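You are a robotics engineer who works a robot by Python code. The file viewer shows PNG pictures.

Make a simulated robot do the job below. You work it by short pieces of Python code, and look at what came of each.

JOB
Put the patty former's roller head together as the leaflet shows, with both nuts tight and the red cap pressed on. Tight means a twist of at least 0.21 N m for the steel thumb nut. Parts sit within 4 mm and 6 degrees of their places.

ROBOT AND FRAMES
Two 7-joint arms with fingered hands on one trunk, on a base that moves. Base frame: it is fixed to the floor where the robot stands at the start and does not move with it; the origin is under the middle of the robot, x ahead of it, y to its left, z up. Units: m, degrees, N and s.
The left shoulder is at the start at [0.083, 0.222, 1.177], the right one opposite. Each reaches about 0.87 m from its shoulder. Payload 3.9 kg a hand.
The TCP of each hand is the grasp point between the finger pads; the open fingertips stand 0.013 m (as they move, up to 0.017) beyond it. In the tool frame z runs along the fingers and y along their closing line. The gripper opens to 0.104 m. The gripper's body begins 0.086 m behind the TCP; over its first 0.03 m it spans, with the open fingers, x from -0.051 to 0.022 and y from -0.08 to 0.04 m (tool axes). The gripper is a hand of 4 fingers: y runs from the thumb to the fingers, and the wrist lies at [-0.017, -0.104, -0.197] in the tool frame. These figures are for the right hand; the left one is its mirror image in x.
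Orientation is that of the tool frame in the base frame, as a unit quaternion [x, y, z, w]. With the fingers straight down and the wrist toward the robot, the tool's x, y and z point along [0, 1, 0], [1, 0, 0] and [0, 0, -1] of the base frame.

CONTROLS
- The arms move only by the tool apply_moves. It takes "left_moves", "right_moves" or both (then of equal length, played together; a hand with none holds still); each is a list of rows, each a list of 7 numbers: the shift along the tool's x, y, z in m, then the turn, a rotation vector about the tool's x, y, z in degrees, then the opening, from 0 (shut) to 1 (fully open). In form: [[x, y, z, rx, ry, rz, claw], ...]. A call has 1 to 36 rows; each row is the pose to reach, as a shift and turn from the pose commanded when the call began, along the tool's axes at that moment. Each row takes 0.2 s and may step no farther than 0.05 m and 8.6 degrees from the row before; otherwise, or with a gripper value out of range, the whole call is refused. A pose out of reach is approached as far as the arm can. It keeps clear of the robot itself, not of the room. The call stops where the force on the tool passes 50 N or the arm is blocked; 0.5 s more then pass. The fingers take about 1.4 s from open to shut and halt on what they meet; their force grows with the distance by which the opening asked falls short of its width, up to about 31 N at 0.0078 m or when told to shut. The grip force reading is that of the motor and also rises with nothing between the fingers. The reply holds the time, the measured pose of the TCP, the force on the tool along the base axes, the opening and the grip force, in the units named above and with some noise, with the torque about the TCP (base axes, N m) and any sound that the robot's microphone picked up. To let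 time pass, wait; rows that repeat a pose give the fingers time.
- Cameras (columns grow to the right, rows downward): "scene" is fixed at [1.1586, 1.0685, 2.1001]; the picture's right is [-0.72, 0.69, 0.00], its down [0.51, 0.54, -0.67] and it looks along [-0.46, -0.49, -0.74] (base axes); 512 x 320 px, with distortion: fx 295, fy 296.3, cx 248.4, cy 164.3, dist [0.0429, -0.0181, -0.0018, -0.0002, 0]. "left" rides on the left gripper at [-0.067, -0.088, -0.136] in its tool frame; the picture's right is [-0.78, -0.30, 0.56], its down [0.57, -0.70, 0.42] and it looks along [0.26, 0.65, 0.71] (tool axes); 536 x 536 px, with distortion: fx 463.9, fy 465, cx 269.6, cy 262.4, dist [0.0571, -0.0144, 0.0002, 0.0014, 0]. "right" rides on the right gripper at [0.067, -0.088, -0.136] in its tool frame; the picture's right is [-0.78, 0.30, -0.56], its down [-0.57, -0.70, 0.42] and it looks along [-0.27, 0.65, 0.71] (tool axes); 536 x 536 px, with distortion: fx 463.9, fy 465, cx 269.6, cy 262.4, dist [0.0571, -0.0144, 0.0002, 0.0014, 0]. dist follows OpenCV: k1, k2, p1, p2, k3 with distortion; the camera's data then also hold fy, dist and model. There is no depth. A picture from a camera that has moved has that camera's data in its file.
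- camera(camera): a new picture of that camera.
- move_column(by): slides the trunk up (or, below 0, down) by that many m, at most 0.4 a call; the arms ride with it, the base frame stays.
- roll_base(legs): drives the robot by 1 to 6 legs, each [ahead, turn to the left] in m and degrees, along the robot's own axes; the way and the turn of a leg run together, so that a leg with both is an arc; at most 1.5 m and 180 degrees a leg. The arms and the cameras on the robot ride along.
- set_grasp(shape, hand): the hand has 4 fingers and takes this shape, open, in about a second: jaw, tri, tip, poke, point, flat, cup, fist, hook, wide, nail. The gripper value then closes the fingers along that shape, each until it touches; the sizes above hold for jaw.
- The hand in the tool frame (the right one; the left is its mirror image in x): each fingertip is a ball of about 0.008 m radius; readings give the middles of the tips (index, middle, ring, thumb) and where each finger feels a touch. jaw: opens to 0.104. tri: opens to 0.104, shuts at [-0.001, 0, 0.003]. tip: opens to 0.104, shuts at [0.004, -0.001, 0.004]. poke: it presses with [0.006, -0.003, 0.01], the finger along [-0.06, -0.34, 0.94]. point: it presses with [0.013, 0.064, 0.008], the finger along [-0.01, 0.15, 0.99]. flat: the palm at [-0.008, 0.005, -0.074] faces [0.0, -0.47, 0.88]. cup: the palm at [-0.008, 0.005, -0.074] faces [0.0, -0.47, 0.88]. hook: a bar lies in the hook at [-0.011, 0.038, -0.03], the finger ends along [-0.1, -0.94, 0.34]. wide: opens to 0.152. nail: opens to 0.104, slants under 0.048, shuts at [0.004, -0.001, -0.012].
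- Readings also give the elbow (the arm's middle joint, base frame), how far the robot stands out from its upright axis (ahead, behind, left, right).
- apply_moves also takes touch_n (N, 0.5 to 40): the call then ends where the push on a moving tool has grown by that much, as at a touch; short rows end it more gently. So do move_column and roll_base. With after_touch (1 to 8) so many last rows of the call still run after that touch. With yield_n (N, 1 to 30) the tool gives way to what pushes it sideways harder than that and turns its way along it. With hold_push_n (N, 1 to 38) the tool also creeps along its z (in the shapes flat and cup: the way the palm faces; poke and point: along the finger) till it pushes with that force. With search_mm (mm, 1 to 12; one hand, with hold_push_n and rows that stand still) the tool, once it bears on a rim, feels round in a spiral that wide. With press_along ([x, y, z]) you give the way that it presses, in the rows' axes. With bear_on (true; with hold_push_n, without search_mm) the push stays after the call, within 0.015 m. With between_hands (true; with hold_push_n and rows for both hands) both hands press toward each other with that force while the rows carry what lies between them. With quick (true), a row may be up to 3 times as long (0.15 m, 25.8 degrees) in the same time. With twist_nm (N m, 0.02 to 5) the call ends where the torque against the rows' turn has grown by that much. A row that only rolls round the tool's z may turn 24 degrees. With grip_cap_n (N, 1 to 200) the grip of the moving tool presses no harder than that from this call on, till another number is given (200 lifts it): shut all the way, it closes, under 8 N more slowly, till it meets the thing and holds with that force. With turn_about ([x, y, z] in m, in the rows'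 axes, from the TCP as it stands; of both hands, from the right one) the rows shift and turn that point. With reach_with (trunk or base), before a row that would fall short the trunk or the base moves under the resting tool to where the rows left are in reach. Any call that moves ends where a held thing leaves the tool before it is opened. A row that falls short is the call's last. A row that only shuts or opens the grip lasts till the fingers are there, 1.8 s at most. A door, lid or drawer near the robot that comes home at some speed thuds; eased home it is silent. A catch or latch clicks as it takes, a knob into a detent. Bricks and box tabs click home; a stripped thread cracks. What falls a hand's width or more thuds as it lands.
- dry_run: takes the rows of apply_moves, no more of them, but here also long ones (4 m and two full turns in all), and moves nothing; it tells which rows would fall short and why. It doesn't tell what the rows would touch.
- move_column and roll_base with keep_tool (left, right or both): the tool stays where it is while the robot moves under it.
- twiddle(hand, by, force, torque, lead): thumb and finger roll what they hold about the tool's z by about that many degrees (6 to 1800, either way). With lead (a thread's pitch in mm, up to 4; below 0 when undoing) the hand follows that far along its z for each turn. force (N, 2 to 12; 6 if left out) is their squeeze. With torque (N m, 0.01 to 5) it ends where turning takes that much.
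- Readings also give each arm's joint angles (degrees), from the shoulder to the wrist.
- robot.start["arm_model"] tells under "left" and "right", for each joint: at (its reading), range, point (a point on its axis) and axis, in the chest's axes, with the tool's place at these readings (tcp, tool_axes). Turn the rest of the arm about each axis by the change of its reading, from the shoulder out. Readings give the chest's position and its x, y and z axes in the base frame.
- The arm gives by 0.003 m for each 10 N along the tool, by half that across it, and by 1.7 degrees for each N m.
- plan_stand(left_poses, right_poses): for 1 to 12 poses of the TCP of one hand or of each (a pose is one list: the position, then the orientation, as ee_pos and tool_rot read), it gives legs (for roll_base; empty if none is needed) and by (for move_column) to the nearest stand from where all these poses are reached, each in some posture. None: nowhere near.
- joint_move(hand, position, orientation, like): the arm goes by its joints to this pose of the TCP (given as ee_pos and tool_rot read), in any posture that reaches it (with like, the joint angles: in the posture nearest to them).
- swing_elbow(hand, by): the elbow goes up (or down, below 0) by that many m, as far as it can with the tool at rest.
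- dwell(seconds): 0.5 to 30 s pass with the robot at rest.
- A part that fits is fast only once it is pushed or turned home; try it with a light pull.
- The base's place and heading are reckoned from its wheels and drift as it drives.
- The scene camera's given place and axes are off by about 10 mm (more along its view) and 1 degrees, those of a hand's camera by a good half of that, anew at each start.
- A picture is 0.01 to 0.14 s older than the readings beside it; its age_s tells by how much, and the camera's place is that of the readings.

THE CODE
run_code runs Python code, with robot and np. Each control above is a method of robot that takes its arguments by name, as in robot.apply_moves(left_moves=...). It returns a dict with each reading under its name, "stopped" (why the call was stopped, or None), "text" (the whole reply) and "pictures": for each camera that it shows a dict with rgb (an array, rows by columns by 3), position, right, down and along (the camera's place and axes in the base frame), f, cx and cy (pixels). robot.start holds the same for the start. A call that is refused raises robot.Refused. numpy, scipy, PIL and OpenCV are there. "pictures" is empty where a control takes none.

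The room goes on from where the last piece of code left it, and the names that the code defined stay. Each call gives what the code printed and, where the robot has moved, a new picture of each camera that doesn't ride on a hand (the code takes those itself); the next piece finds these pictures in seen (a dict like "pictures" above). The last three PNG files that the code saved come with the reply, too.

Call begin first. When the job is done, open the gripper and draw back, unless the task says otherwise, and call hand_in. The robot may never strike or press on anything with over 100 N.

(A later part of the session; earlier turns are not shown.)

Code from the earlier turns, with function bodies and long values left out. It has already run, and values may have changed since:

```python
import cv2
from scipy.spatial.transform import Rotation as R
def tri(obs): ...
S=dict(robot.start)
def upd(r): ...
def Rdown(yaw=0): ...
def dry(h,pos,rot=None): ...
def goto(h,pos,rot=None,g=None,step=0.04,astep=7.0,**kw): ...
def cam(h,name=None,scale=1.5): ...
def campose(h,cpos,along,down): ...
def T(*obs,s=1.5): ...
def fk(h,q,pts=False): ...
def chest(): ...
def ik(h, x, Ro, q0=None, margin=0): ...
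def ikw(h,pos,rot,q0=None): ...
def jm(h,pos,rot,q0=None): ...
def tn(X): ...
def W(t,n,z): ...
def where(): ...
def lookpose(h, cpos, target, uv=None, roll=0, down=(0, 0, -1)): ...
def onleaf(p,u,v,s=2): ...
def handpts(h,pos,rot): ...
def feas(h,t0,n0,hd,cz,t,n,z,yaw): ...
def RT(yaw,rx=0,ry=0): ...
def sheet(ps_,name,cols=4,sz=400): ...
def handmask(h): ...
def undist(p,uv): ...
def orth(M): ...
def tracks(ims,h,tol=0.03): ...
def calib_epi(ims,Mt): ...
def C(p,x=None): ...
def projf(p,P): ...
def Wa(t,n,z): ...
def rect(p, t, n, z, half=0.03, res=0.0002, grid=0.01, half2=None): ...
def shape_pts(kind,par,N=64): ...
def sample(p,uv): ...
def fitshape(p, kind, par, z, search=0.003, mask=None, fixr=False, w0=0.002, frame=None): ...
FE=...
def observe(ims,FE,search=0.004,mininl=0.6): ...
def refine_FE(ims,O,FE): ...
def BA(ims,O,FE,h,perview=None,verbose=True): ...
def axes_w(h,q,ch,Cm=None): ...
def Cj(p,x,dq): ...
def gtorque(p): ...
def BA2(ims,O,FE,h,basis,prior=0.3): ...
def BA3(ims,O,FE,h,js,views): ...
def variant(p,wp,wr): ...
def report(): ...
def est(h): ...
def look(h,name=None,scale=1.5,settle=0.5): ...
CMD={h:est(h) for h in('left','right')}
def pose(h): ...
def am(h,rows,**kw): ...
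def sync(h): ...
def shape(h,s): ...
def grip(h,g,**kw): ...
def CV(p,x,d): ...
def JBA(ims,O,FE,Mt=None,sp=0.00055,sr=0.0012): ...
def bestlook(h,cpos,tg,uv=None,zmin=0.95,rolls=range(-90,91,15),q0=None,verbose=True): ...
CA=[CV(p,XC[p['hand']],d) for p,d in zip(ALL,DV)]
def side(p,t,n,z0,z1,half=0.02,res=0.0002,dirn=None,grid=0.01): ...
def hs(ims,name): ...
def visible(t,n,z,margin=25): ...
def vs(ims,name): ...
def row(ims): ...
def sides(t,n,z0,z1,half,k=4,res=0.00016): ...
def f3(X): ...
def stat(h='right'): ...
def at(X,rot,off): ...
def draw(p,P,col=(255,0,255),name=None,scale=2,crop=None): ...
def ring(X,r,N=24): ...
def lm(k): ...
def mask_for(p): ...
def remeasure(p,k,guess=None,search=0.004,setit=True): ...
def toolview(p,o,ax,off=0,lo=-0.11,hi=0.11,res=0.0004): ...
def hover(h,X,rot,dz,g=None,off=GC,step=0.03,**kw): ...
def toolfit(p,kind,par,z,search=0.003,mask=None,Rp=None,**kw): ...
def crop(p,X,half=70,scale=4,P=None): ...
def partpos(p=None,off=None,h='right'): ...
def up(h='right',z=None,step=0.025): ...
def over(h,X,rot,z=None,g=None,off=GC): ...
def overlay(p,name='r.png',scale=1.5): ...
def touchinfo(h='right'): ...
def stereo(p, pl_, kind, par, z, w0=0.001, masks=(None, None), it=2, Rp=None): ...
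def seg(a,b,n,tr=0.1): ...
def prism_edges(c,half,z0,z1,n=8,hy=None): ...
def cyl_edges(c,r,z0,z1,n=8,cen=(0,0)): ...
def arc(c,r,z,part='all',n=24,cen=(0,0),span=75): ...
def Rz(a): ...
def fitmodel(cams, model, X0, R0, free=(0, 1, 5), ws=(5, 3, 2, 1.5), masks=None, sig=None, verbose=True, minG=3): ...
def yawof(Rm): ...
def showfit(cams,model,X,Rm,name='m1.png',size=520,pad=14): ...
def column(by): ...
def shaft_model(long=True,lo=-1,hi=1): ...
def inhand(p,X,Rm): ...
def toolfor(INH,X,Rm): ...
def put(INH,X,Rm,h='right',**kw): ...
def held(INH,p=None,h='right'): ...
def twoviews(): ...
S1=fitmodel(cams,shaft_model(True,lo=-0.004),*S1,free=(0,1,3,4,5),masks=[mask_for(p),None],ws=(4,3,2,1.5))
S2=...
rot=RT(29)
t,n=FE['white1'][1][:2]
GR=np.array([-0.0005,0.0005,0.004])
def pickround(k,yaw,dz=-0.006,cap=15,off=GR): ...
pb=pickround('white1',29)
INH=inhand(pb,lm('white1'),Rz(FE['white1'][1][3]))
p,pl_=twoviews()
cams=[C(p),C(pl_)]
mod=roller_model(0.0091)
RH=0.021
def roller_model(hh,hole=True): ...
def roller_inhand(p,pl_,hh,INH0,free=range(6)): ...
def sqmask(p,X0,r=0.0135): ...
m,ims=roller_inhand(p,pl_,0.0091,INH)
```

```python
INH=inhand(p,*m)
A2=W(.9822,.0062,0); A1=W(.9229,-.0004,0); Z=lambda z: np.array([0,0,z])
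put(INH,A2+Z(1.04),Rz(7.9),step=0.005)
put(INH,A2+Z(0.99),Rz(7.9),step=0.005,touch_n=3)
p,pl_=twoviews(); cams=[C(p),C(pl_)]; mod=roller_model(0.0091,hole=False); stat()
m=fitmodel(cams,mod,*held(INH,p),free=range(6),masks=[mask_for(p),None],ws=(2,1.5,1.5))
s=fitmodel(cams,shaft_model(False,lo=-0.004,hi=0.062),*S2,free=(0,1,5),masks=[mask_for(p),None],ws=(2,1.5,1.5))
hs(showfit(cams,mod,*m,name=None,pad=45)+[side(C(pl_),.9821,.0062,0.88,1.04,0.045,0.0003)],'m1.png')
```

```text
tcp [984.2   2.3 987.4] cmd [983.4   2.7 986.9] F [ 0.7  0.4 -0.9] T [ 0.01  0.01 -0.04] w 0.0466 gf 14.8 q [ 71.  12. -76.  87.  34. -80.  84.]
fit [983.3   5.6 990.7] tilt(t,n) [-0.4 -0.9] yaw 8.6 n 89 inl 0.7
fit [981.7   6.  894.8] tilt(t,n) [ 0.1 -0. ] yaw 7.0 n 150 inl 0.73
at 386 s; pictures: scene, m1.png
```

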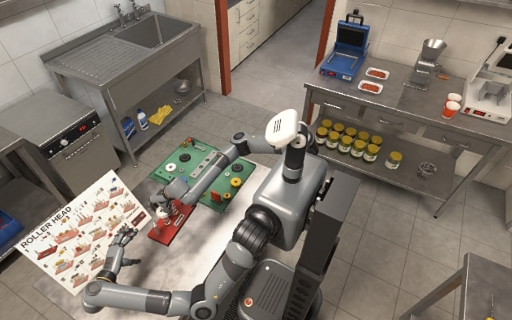

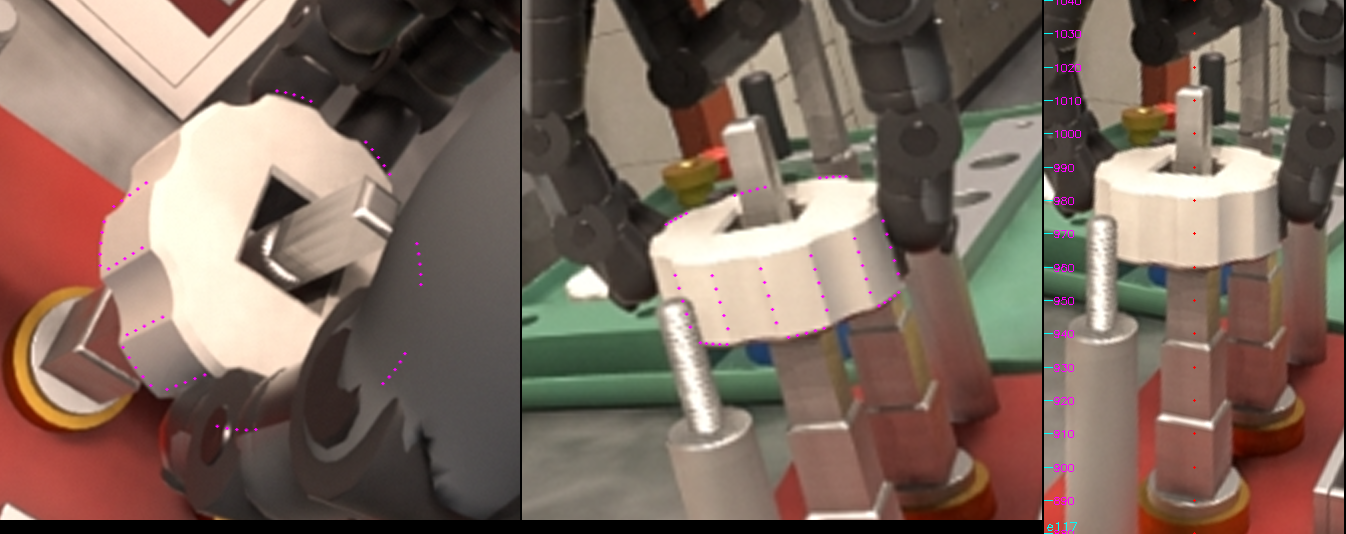

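```python
put(INH,A2+W(-0.0007,0.0003,0.9445),Rz(7.2),step=0.005,touch_n=3)
p,pl_=twoviews(); cams=[C(p),C(pl_)]; stat()
m=fitmodel(cams,mod,*held(INH,p),free=range(6),masks=[mask_for(p),None],ws=(2,1.5,1.5))
hs(showfit(cams,mod,*m,name=None,pad=45)+[side(C(pl_),.9821,.0062,0.88,1.06,0.055,0.0003)],'m1.png')
```

```text
tcp [982.7   2.9 941.7] cmd [982.4   3.  941.5] F [ 0.7 -0.  -0.5] T [0.   0.01 0.01] w 0.0476 gf 15.2 q [ 68.  10. -80.  83.  30. -77.  86.]
fit [981.9   6.4 945. ] tilt(t,n) [-1.5 -0.2] yaw 6.8 n 81 inl 0.59
at 392 s; pictures: scene, m1.png
```

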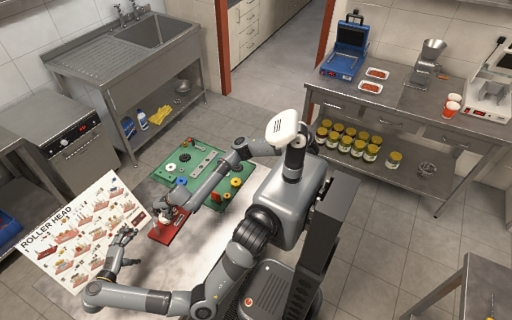

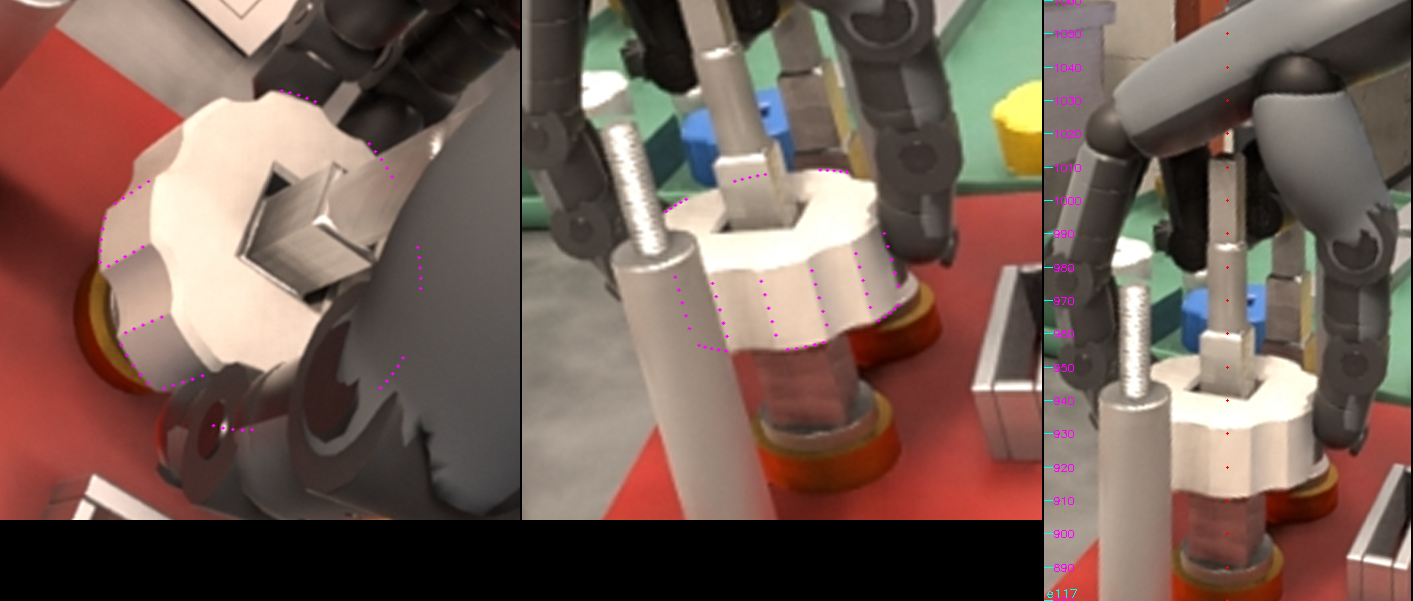

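```python
goto('right',CMD['right'][0]+Z(-0.004),step=0.002,touch_n=2.5); stat()
r=grip('right',0.62); 
p,pl_=twoviews(); cams=[C(p),C(pl_)]; stat()
hs([crop(p,A2+Z(0.92),110,2.5),side(C(pl_),.9821,.0062,0.88,1.04,0.055,0.0003)],'m1.png')
```

```text
tcp [982.5   2.3 938. ] cmd [982.4   2.8 937.6] F [ 0.1 -0.5 -0.9] T [-0.02  0.03 -0.02] w 0.0476 gf 15.1 q [ 67.  10. -80.  83.  30. -77.  87.]
tcp [982.3   2.5 937.1] cmd [982.4   2.8 937.6] F [-0.2  0.4 -0.5] T [0.01 0.01 0.02] w 0.0641 gf 0.1 q [ 67.  10. -80.  83.  29. -77.  87.]
at 397 s; pictures: scene, m1.png
```

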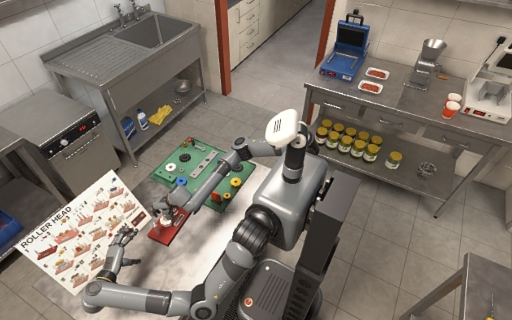

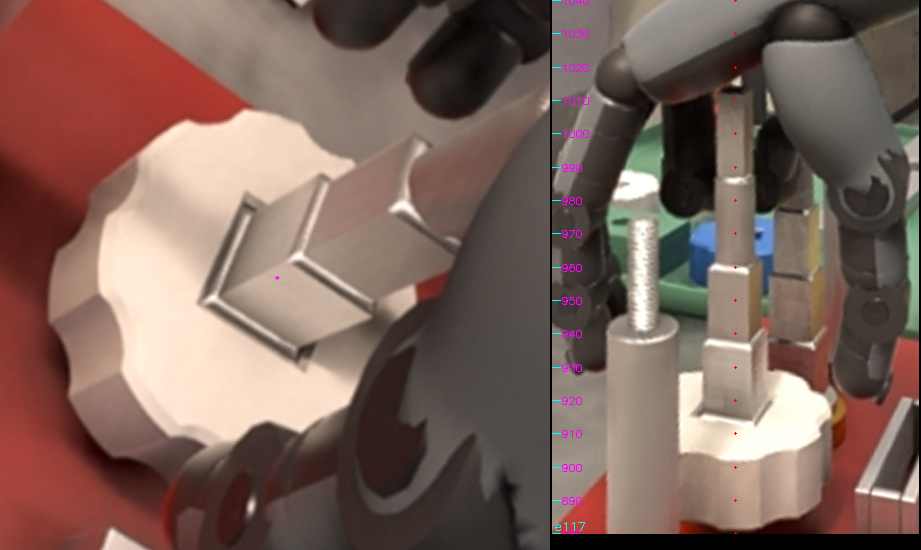

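```python
goto('right',CMD['right'][0]+Z(0.09),step=0.012); up(z=1.10)
p,pl_=twoviews(); cams=[C(p),C(pl_)]
m=fitmodel(cams,mod,A2+Z(0.916),Rz(7),free=(0,1,2,5),masks=[mask_for(p),None],ws=(3,2,1.5))
print(ikw('right',at(lm('white2'),RT(-4.6),GR),RT(-4.6),S['right_joint angles']))
rot=RT(-4.6); over('right',lm('white2'),rot,z=1.10,g=0.68)
hover('right',lm('white2'),rot,0.06,step=0.02)
p=look('right'); stat(); r=remeasure(p,'white2'); overlay(p)
```

```text
fit [982.    6.5 918.3] tilt(t,n) [0. 0.] yaw 7.6 n 103 inl 0.82
(array([ 62.7582,  21.68  , -68.7152,  50.2396,  37.8163, -51.7239,  60.5993]), np.float64(2.1678399808344565e-05), np.float64(44.67998190260093))
tcp [ 710.5 -216.9  948.1] cmd [ 711.  -217.3  948.4] F [-0.2  0.3  1.1] T [-0.   -0.04 -0.01] w 0.0702 gf 0.1 q [ 66.  27. -67.  60.  40. -58.  60.]
white2 [ 709.  -217.4    9.3] [-4.7] inl 1.0 shift [-1.  0.]
at 408 s; pictures: scene, r.png
```

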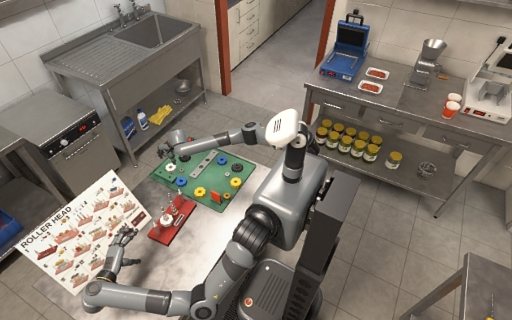

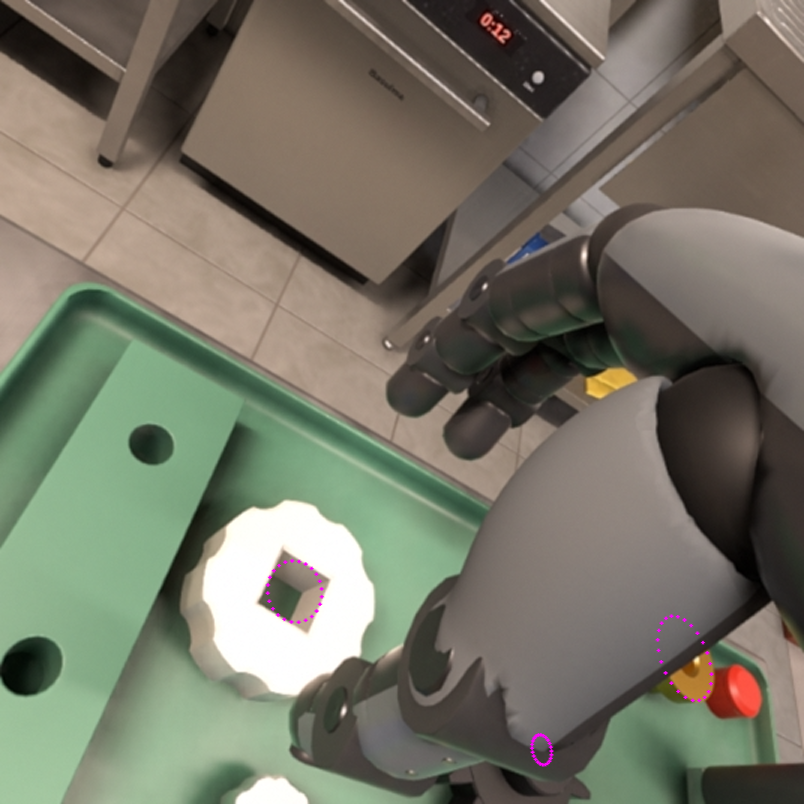

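```python
GR=np.array([-0.0005,-0.0012,0.004])
FE['white2'][1][0]+=0.0004
pb=pickround('white2',-4.6,dz=-0.005,off=GR)
INH=inhand(pb,lm('white2'),Rz(FE['white2'][1][3])); print(INH[0])
up(z=1.10); put(INH,A1+Z(1.10),Rz(6.5),step=0.03); put(INH,A1+Z(1.075),Rz(6.5),step=0.015)
p,pl_=twoviews(); INH=(INH[0]+[0,0.002,0],INH[1])
m,ims=roller_inhand(p,pl_,0.0091,INH); hs(ims,'m1.png'); print(inhand(p,*m)[0])
```

```text
tcp [ 710.4 -217.9  883.5] cmd [ 710.  -218.4  883.7] F [-0.5 -0.2 -0.5] T [ 0.   -0.02  0.02] w 0.0702 gf 0.1 q [ 63.  21. -69.  48.  38. -50.  60.]
tcp [ 709.9 -218.2  883.9] cmd [ 710.  -218.3  883.8] F [0.3 0.2 0.3] T [-0.05  0.02  0.02] w 0.0492 gf 14.9 q [ 63.  21. -69.  48.  38. -50.  60.]
['right_fingertips: [[0.0101, 0.0322, 0.0033], [-0.0105, 0.0333, 0.0038], [-0.0297, -0.0054, -0.064], [0.0001, -0.0342, 0.0035]]', 'right_touch: [[0.0078, 0.0265, 0.0047], [-0.0093, 0.0287, 0.0033], -, [-0.0001, -0.0276, 0.0032]]']
[-0.0011 -0.0006 -0.0013]
sq [-0.001   0.      0.0094  0.1587] 1.0
fit [ 924.    -1.2 1076.1] tilt(t,n) [2.6 1. ] yaw 5.9 n 122 inl 0.86
[-0.0004 -0.0007 -0.0034]
at 424 s; pictures: scene, m1.png
```

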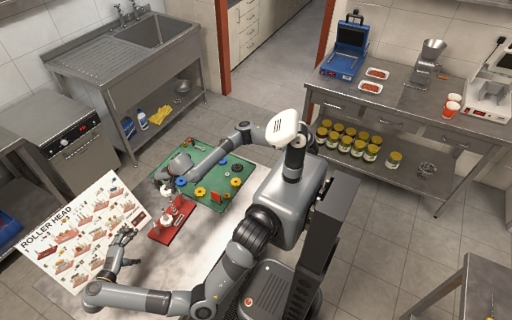

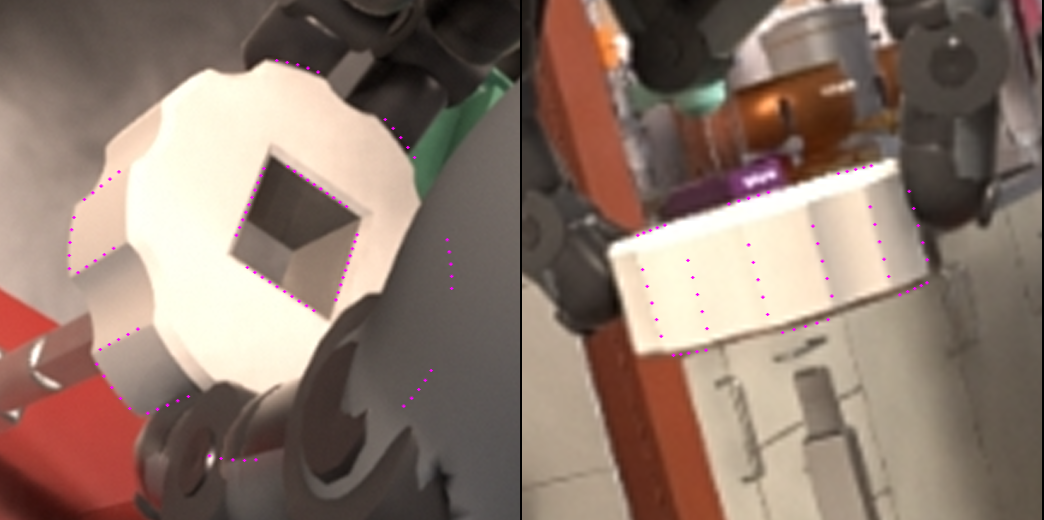

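```python
INH=inhand(p,m[0],Rz(6.0))
put(INH,A1+Z(1.0),Rz(6.5),step=0.006,touch_n=3)
p,pl_=twoviews(); cams=[C(p),C(pl_)]; mod=roller_model(0.0091,hole=False); stat()
m=fitmodel(cams,mod,*held(INH,p),free=range(6),masks=[mask_for(p),None],ws=(3,2,1.5,1.5))
s=fitmodel(cams,shaft_model(True,lo=-0.004,hi=0.062),*S1,free=(0,1,5),masks=[mask_for(p),None],ws=(2,1.5,1.5))
hs(showfit(cams,mod,*m,name=None,pad=45)+[side(C(pl_),.9229,-.0004,0.88,1.06,0.045,0.0003)],'m1.png')
```

```text
tcp [923.8  -2.3 996.1] cmd [923.6  -1.3 996.4] F [-0.8  1.2 -0.2] T [ 0.03 -0.02 -0.02] w 0.0487 gf 14.4 q [ 67.  21. -74.  98.  33. -84.  83.]
fit [923.3  -1.9 999.4] tilt(t,n) [ 1.1 -0.4] yaw 7.3 n 84 inl 0.75
fit [922.9  -0.4 894.8] tilt(t,n) [-0.  -0.2] yaw 7.4 n 156 inl 0.67
at 430 s; pictures: scene, m1.png
```

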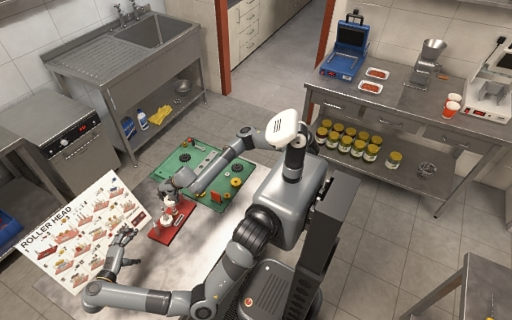

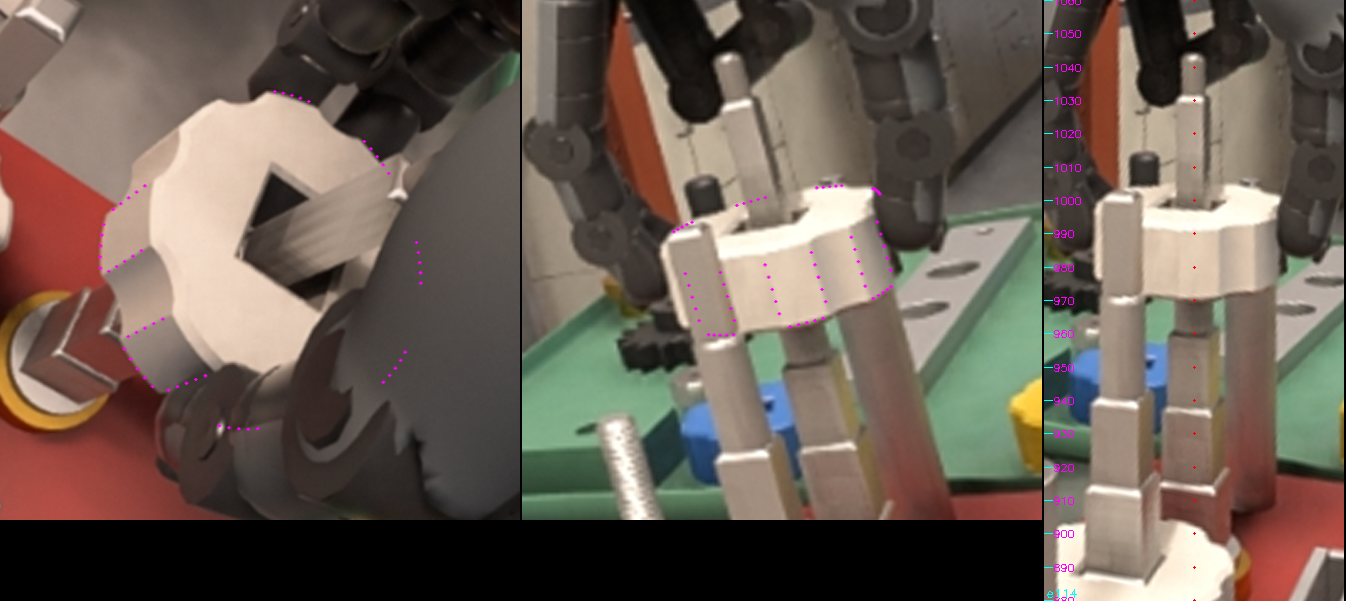

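```python
P=CMD['right'][0]+W(-0.0004,0.0010,0); P[2]=0.9685
goto('right',P,step=0.005,touch_n=2.5); stat()
p,pl_=twoviews(); cams=[C(p),C(pl_)]
m=fitmodel(cams,mod,*held(INH,p),free=(0,1,2,5),masks=[mask_for(p),None],ws=(2,1.5,1.5))
ims=showfit(cams,mod,*m,name=None,pad=45)
err=tn(m[0]-A1)[:2]; print(err)
if np.linalg.norm(err)<0.001:
    r=grip('right',0.62); 
    p,pl_=twoviews()
hs(ims+[crop(p,A1+Z(0.92),100,2.5)],'m1.png'); hs([side(C(pl_),.9229,-.0004,0.87,1.06,0.065,0.0003)],'m2.png')
```

```text
tcp [923.4  -1.5 968.3] cmd [923.3  -0.7 968.5] F [ 0.2  0.3 -0.6] T [-0.01  0.   -0.01] w 0.0487 gf 15.0 q [ 65.  20. -76.  96.  30. -82.  84.]
fit [922.8  -1.1 971.6] tilt(t,n) [-0. -0.] yaw 7.2 n 86 inl 0.65
[-0.0001 -0.0007]
at 436 s; pictures: scene, m1.png, m2.png
```

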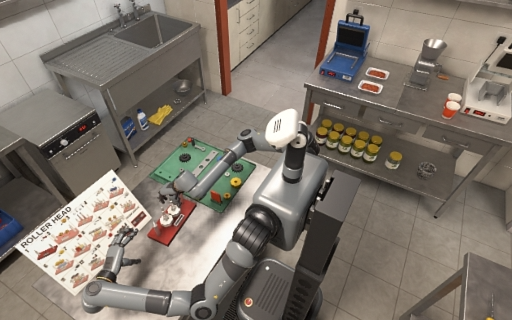

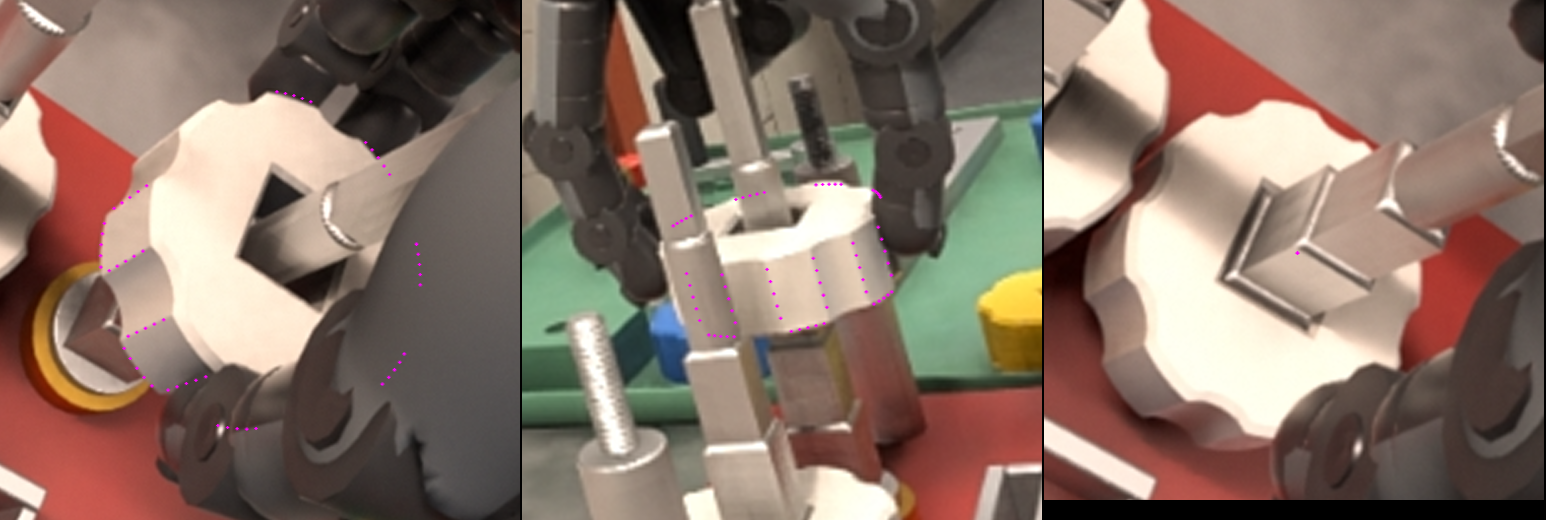

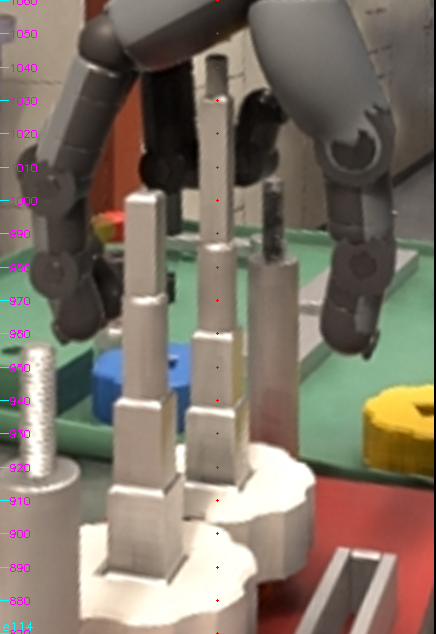

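```python
goto('right',CMD['right'][0]+Z(0.095),step=0.012); up(z=1.10)
hs([rect(CA[i],0.765,-0.11,z,0.065,0.0003,0.01) for i,z in ((5,0.876),(16,0.876),(24,0.876))],'m1.png')
hs([rect(CA[i],0.765,-0.11,z,0.065,0.0003,0.01) for i,z in ((5,0.885),(16,0.885),(24,0.885))],'m2.png')
for yaw in (-69,111): print(yaw,ikw('right',at(lm('blue1'),RT(yaw),GR),RT(yaw),S['right_joint angles']),ikw('right',at(lm('blue1')+Z(.2),RT(yaw),GR),RT(yaw),S['right_joint angles']))
```

```text
-69 (array([  58.5865,    3.6509,  -58.0157,   48.746 ,   20.49  , -100.6175,  120.0784]), np.float64(0.0009881641901282093), np.float64(14.382537974438847)) (array([102.4129,  26.6735, -97.6026,  74.0696,  84.4367, -98.6576, 134.3491]), np.float64(0.02264461012868913), np.float64(16.342385697207007))
111 (array([ 71.1755,   9.3801, -43.0332,  20.7067,  91.16  , -82.2152, -95.3952]), np.float64(4.558369549748855), np.float64(18.706659443416466)) (array([ 82.153 ,  30.6282, -56.5273,  50.6044, 113.5762, -89.1336, -73.2359]), np.float64(0.0006694146347175846), np.float64(25.866422671248785))
at 441 s; pictures: scene, m1.png, m2.png
```

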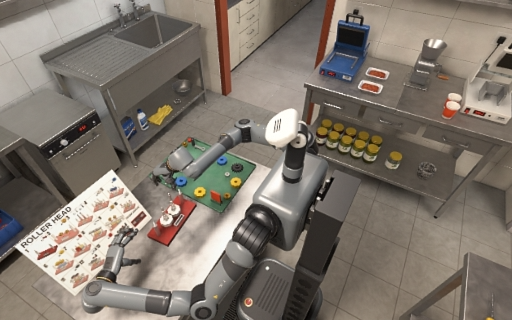

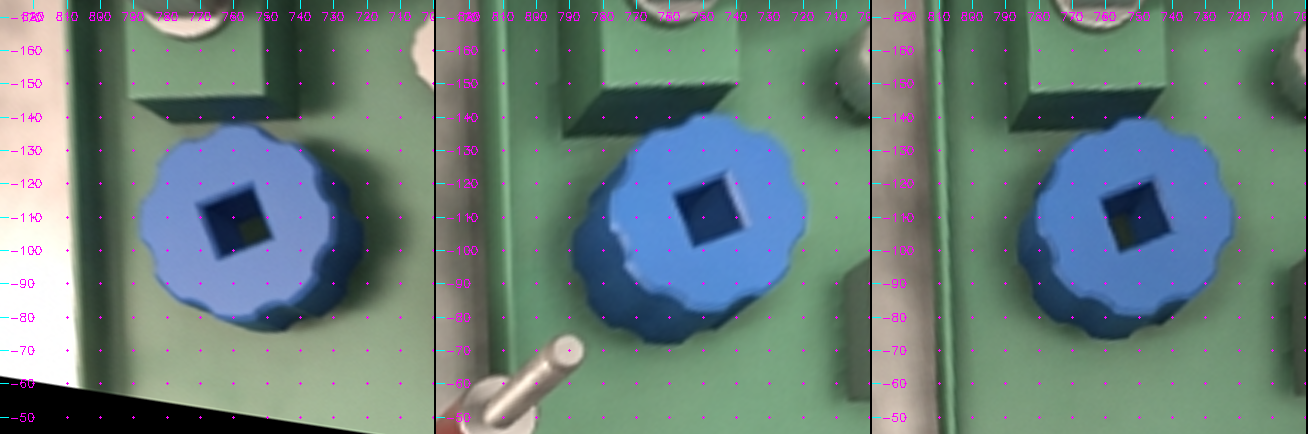

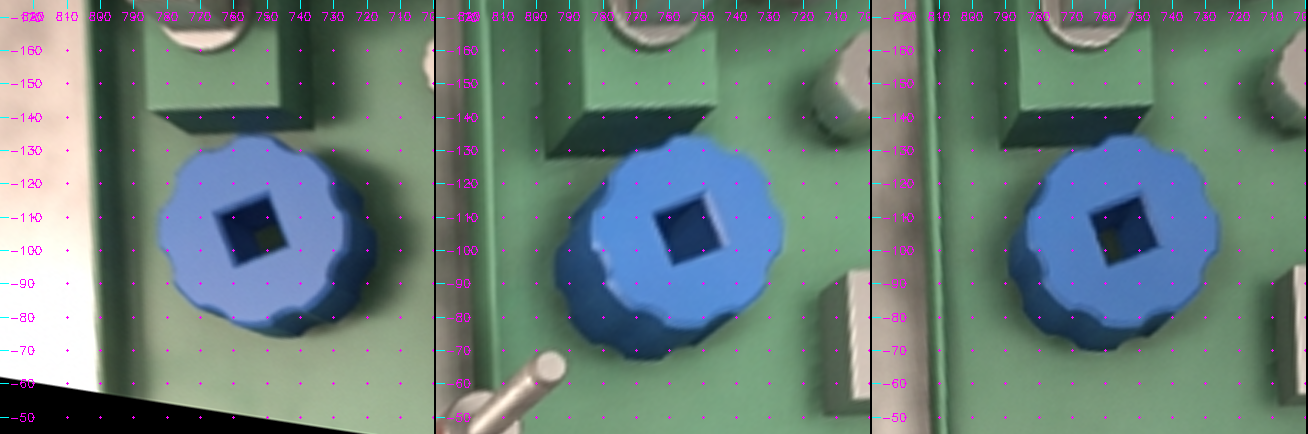

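```python
HH=dict(white=0.0091,blue=0.0079,yel=0.0067)
def fetch_roller(k,yaw,g=0.69):
    rot=RT(yaw); over('right',lm(k),rot,z=1.10,g=g)
    hover('right',lm(k),rot,0.065,step=0.02)
    p=look('right'); r=remeasure(p,k); overlay(p); assert r and r['inl']>0.7
    dy=(FE[k][1][3]-yaw+45)%90-45; print('dy',dy)
    pb=pickround(k,yaw,dz=-0.006,off=GR)
    return inhand(pb,lm(k),Rz(yaw+dy))
def thread_roller(INH,A,hh,ztop,yaw,zchk):
    up(z=1.10); put(INH,A+Z(1.10),Rz(yaw),step=0.03); put(INH,A+Z(ztop+0.032),Rz(yaw),step=0.015)
    p=look('right'); z=INH[0][2]-0.0012
    r=toolfit(p,'s',[INH[0][0],INH[0][1]-0.001,hh,0],z,search=0.005,w0=0.0012); print('sq',r['par'],r['inl']); assert r['inl']>0.7
    X0=p['Pt']+p['Rt']@np.r_[r['par'][:2],z]; R0=R.from_matrix(p['Rt'])*R.from_euler('z',r['par'][3],degrees=True)*R.from_euler('x',180,degrees=True)
    INH=inhand(p,X0,R0)
    put(INH,A+Z(ztop+0.027),Rz(yaw),step=0.005)
    r=put(INH,A+Z(zchk),Rz(yaw),step=0.005,touch_n=3); stat()
    return INH
def check_roller(INH,A,hh,long,free=range(6),hi=0.062,lo=0.022):
    p,pl_=twoviews(); cams=[C(p),C(pl_)]; mod=roller_model(hh,hole=False)
    m=fitmodel(cams,mod,*held(INH,p),free=free,masks=[mask_for(p),None],ws=(3,2,1.5,1.5))
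    s=fitmodel(cams,shaft_model(long,lo=lo,hi=hi),*(S1 if long else S2),free=(0,1,5),masks=[mask_for(p),None],ws=(2,1.5,1.5))
    a=tn(A); hs(showfit(cams,mod,*m,name=None,pad=45)+[side(C(pl_),a[0],a[1],0.88,1.06,0.045,0.0003)],'m1.png')
    return m,s,p
INH=fetch_roller('blue2',40.4)
INH=thread_roller(INH,A2,HH['blue'],1.014,7.4,0.992)
m,s,p=check_roller(INH,A2,HH['blue'],False)
```

```text
blue2 [518.3 -11.    8.1] [40.2] inl 1.0 shift [-0.   0.7]
dy -0.17407476797165344
tcp [520.7 -11.8 882.5] cmd [519.8 -11.6 882.8] F [-0.6 -0.3 -0.2] T [-0.05 -0.01 -0.03] w 0.0712 gf 0.1 q [ 24.  72. -45. 107.  71. -38.  -4.]
tcp [520.6 -11.4 882.2] cmd [520.1 -11.7 882.7] F [0.4 0.4 0.2] T [-0.03  0.01  0.02] w 0.0487 gf 14.9 q [ 24.  72. -45. 107.  71. -38.  -4.]
['right_fingertips: [[0.0103, 0.0322, 0.0043], [-0.0109, 0.0328, 0.0044], [-0.0306, -0.0058, -0.0628], [-0.0013, -0.0354, 0.0035]]', 'right_touch: [[0.0076, 0.0275, 0.0041], [-0.0104, 0.0277, 0.0038], -, [-0.0004, -0.0295, 0.0025]]']
sq [-0.0008 -0.0018  0.008   0.5692] 0.984375
tcp [984.2   4.  989.1] cmd [983.5   4.4 988.4] F [-0.4 -0.2 -0.3] T [0.02 0.04 0.  ] w 0.0483 gf 14.8 q [ 71.  11. -76.  86.  34. -82.  85.]
fit [982.1   4.7 992.6] tilt(t,n) [ 0.4 -0.3] yaw 7.1 n 81 inl 0.75
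fit [981.9   6.7 894.8] tilt(t,n) [ 0.1 -0. ] yaw 8.0 n 67 inl 0.88
at 470 s; pictures: scene, r.png, m1.png
```

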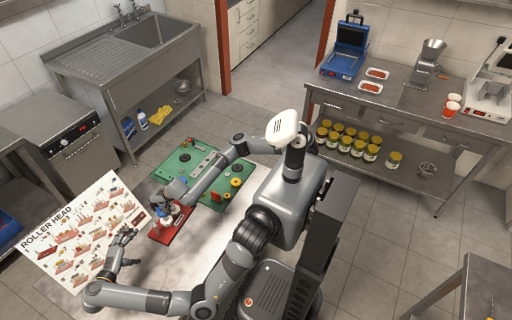

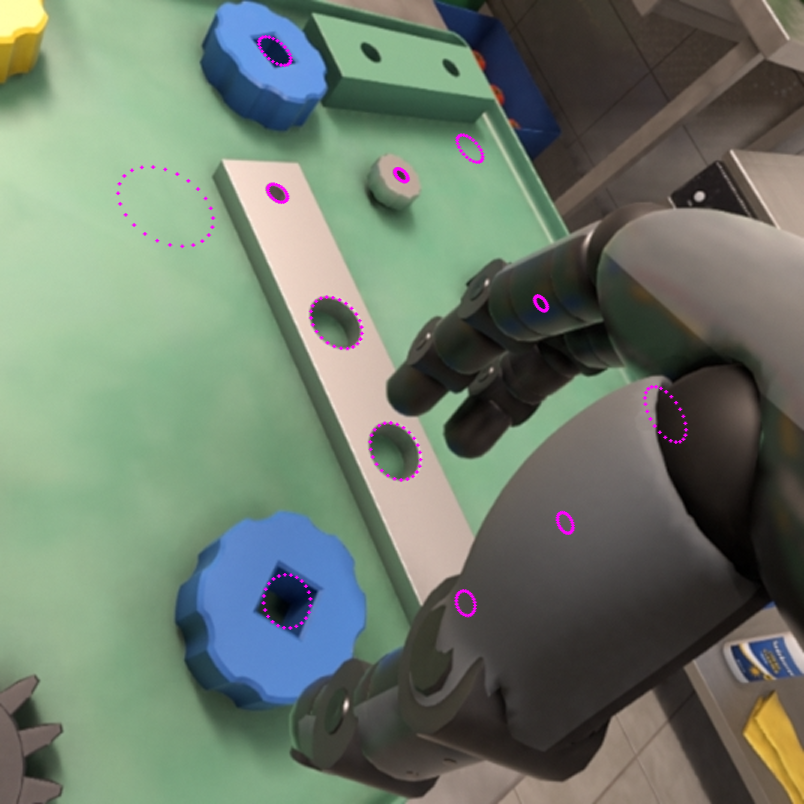

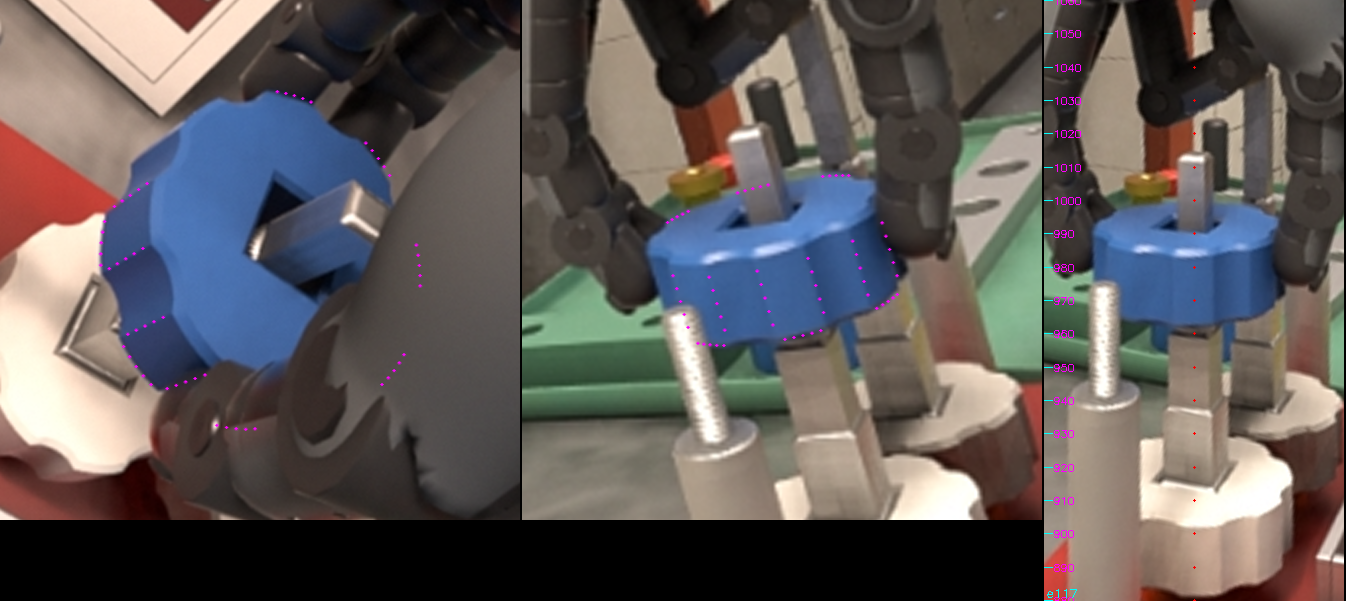

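```python
def lower_roller(INH,A,hh,long,m,s,zt,rel=True,tol=0.0011):
    e=tn(m[0]-(A+s[0])/2)[:2]; P=CMD['right'][0]+W(-e[0]*0.8,-e[1]*0.8,0); 
    dyaw=0.6*(yawof(s[1])-yawof(m[1])); rot=R.from_euler('z',dyaw,degrees=True)*CMD['right'][1]
    goto('right',P+Z(-0.006),rot,step=0.003,touch_n=3); P[2]=zt
    r=goto('right',P,rot,step=0.004,touch_n=3); stat()
    p,pl_=twoviews(); cams=[C(p),C(pl_)]; mod=roller_model(hh,hole=False)
    m=fitmodel(cams,mod,*held(INH,p),free=(0,1,2,5),masks=[mask_for(p),None],ws=(2,1.5,1.5))
    ims=showfit(cams,mod,*m,name=None,pad=45); err=tn(m[0]-A)[:2]; print('err',err)
    if rel and not r['stopped'] and np.linalg.norm(err)<tol:
        grip('right',0.62); p,pl_=twoviews(); print('released')
    a=tn(A); hs(ims+[crop(p,A+Z(0.94),100,2.5)],'m1.png'); hs([side(C(pl_),a[0],a[1],0.87,1.06,0.065,0.0003)],'m2.png')
    return m
m=lower_roller(INH,A2,HH['blue'],False,m,s,0.9385)
```

```text
tcp [982.6   5.2 938. ] cmd [983.2   5.6 938.3] F [ 0.   0.8 -0.8] T [ 0.   -0.03  0.02] w 0.0482 gf 15.2 q [ 68.   9. -80.  83.  30. -77.  86.]
fit [981.2   6.9 942.8] tilt(t,n) [ 0.1 -0.1] yaw 5.9 n 82 inl 0.6
err [-0.001   0.0007]
at 477 s; pictures: scene, m1.png, m2.png
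```

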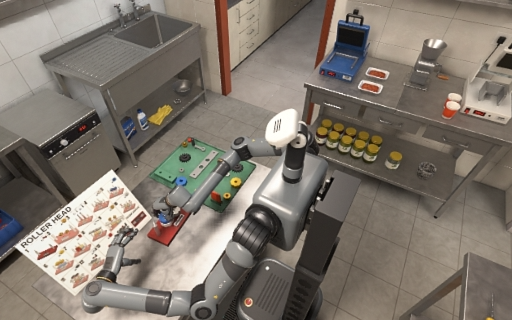

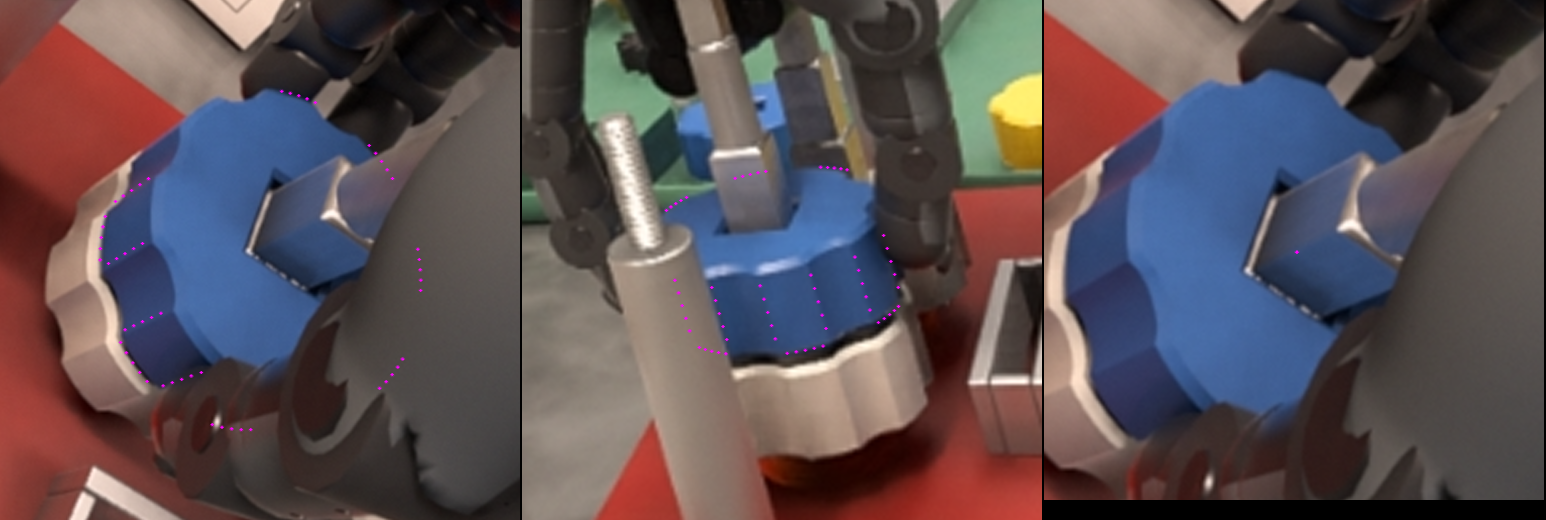

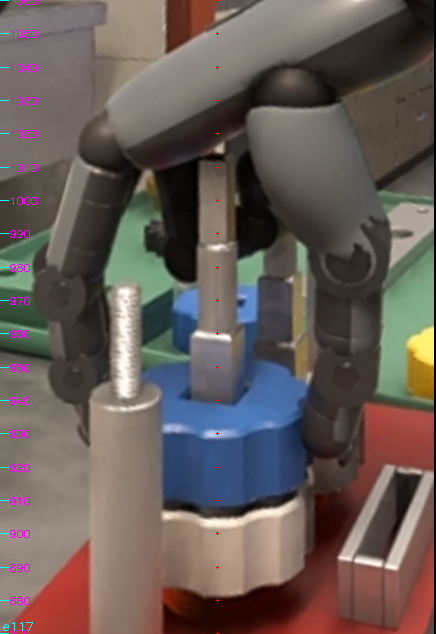

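```python
grip('right',0.62); goto('right',CMD['right'][0]+Z(0.09),step=0.012); up(z=1.10)
p,pl_=twoviews(); m=fitmodel([C(p),C(pl_)],roller_model(HH['blue'],False),A2+Z(0.94),Rz(7),free=(0,1,2,5),masks=[mask_for(p),None],ws=(3,2,1.5))
rot=RT(0); over('right',lm('blue1'),rot,z=1.10,g=0.67); up(z=1.02)
rot=RT(-69); print(dry('right',at(lm('blue1')+Z(0.13),rot,GR),rot))
hover('right',lm('blue1'),rot,0.13,astep=5); stat()
hover('right',lm('blue1'),rot,0.06,step=0.015)
p=look('right'); r=remeasure(p,'blue1'); overlay(p); stat(); print(f3(S['right_elbow']))
```

```text
fit [981.8   5.6 939.8] tilt(t,n) [0. 0.] yaw 8.1 n 107 inl 0.79
every row is in reach
right fingertips at the last pose, as now bent (base frame): [[0.727, 0.075, 1.014], [0.714, 0.092, 1.014], [0.741, 0.137, 1.072], [0.788, 0.135, 1.015]]
tcp [ 755.2 -106.1 1017.9] cmd [ 754.9 -106.6 1018.5] F [ 0.5 -0.9  0.8] T [-0.    0.02 -0.02] w 0.0694 gf 0.0 q [  69.   14.  -59.   66.   35. -115.  122.]
blue1 [ 754.  -106.1    8.1] [21.9] inl 1.0 shift [-0.5 -0.2]
tcp [ 754.6 -107.5  948.7] cmd [ 754.6 -107.1  948.6] F [ 0.6 -0.7  0.1] T [-0.02 -0.01 -0.01] w 0.0694 gf 0.1 q [  66.   12.  -66.   60.   36. -107.  125.]
[ 595.4  193.  1159.8]
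at 493 s; pictures: scene, r.png
```

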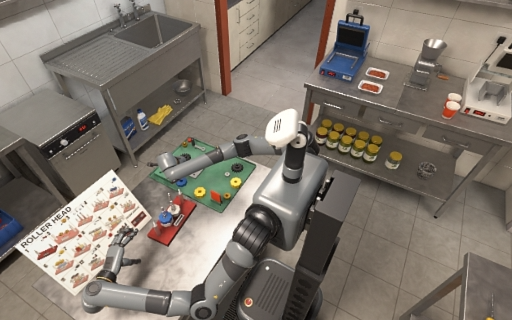

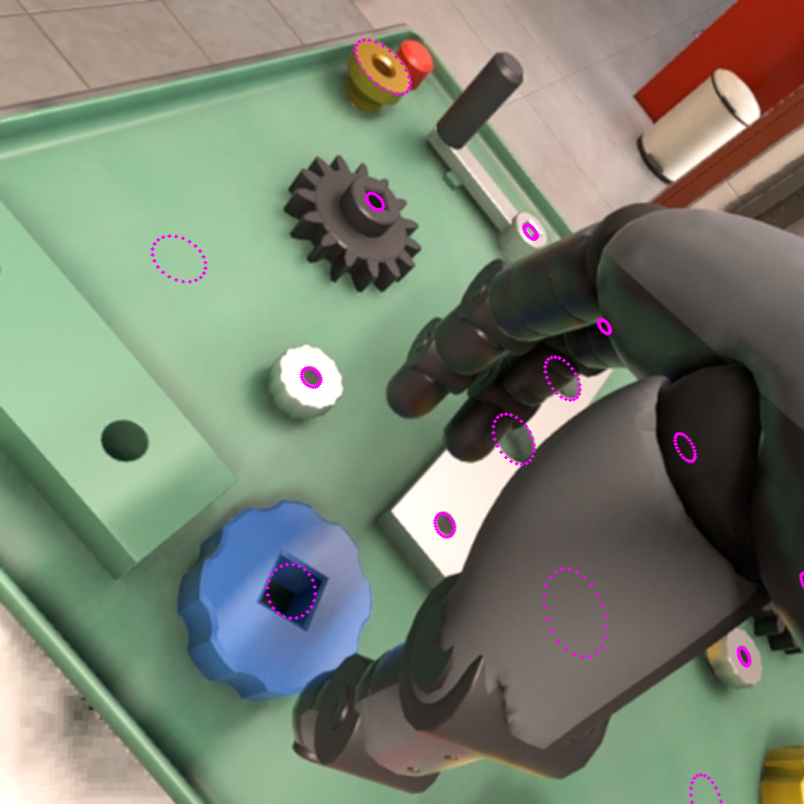

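```python
pb=pickround('blue1',-68.5,dz=-0.0055,off=np.array([-0.0005,-0.0005,0.004]))
INH=inhand(pb,lm('blue1'),Rz(FE['blue1'][1][3]-90))
up(z=0.98,step=0.015); goto('right',CMD['right'][0]+W(-0.03,0.02,0.02),RT(0),astep=5); stat()
INH=thread_roller(INH,A1,HH['blue'],1.044,7.2,1.0)
m,s,p=check_roller(INH,A1,HH['blue'],True)
```

```text
tcp [ 753.8 -106.6  882.6] cmd [ 753.7 -106.7  883. ] F [ 0.1 -0.3  0. ] T [0.   0.   0.01] w 0.0694 gf 0.1 q [ 63.   8. -69.  52.  34. -98. 125.]
tcp [ 753.5 -106.8  882.9] cmd [ 753.7 -106.7  883. ] F [ 0.5 -0.1 -0.1] T [0.   0.   0.03] w 0.0486 gf 15.2 q [ 63.   8. -69.  52.  34. -99. 125.]
['right_fingertips: [[0.0098, 0.0318, 0.0035], [-0.0103, 0.0309, 0.0045], [-0.0294, -0.0047, -0.0633], [-0.0006, -0.0361, 0.0034]]', 'right_touch: [[0.0086, 0.0267, 0.004], [-0.0097, 0.0259, 0.0042], -, [-0.0007, -0.0285, 0.0028]]']
tcp [723.9 -86.2 999.7] cmd [ 724.   -86.5 1000. ] F [0.5 0.5 0. ] T [ 0.02 -0.01  0.01] w 0.0486 gf 15.1 q [ 59.  47. -66. 104.  37. -74.  73.]
sq [ 0.0004 -0.002   0.0082 -0.7554] 1.0
tcp [922.8  -2.9 997.1] cmd [922.7  -2.6 997.2] F [ 0.9  0.1 -1.7] T [ 0.01  0.01 -0.02] w 0.0482 gf 14.9 q [ 70.  22. -76.  98.  35. -84.  86.]
fit [ 923.5   -1.  1000.9] tilt(t,n) [0.7 0.5] yaw 5.4 n 82 inl 0.73
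fit [923.    0.2 894.8] tilt(t,n) [-0.  -0.2] yaw 7.9 n 74 inl 0.81
at 517 s; pictures: scene, m1.png
```

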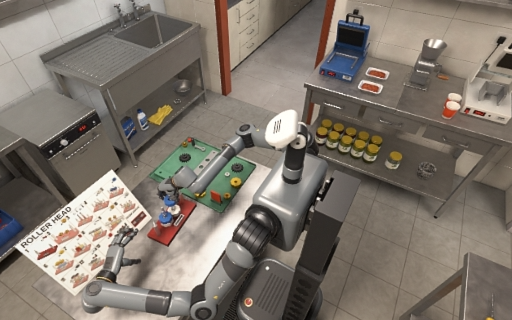

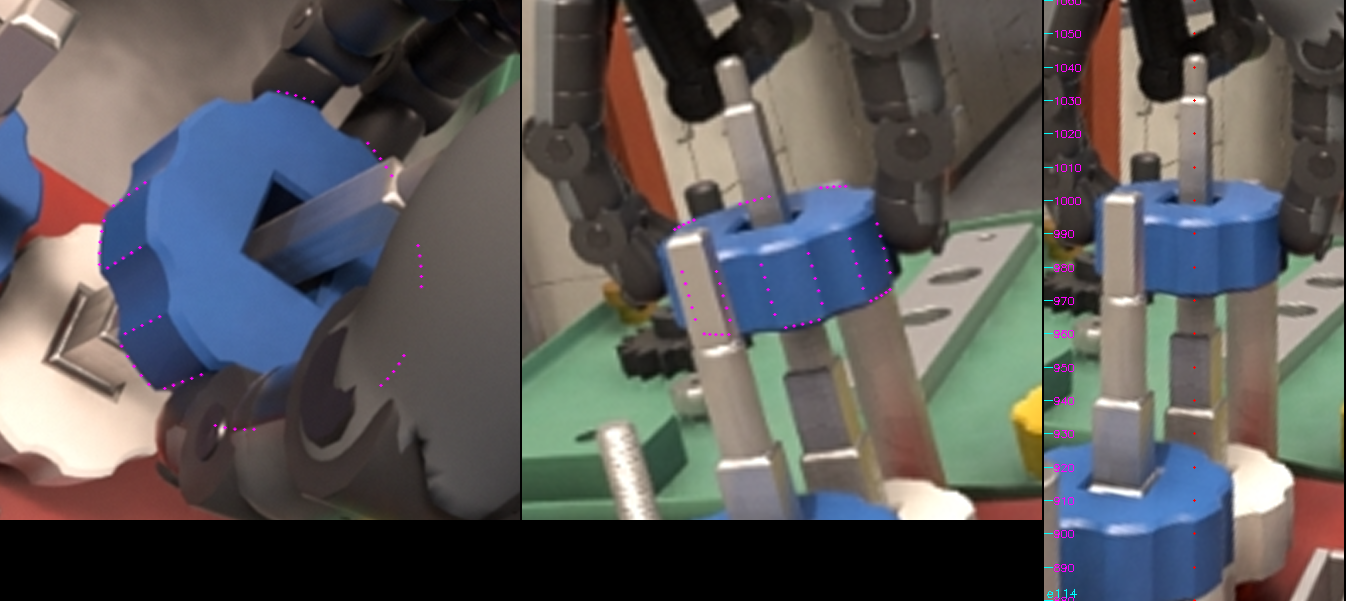

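```python
m=lower_roller(INH,A1,HH['blue'],True,m,s,0.9685)
```

```text
tcp [923.1  -1.7 967.9] cmd [922.5  -1.8 968.3] F [-0.2 -0.5 -1. ] T [ 0.   -0.03  0.02] w 0.0481 gf 15.2 q [ 68.  22. -78.  96.  32. -80.  86.]
fit [923.   -0.8 971.5] tilt(t,n) [0.2 0.2] yaw 7.4 n 86 inl 0.6
err [ 0.0001 -0.0004]
released
at 525 s; pictures: scene, m1.png, m2.png
```

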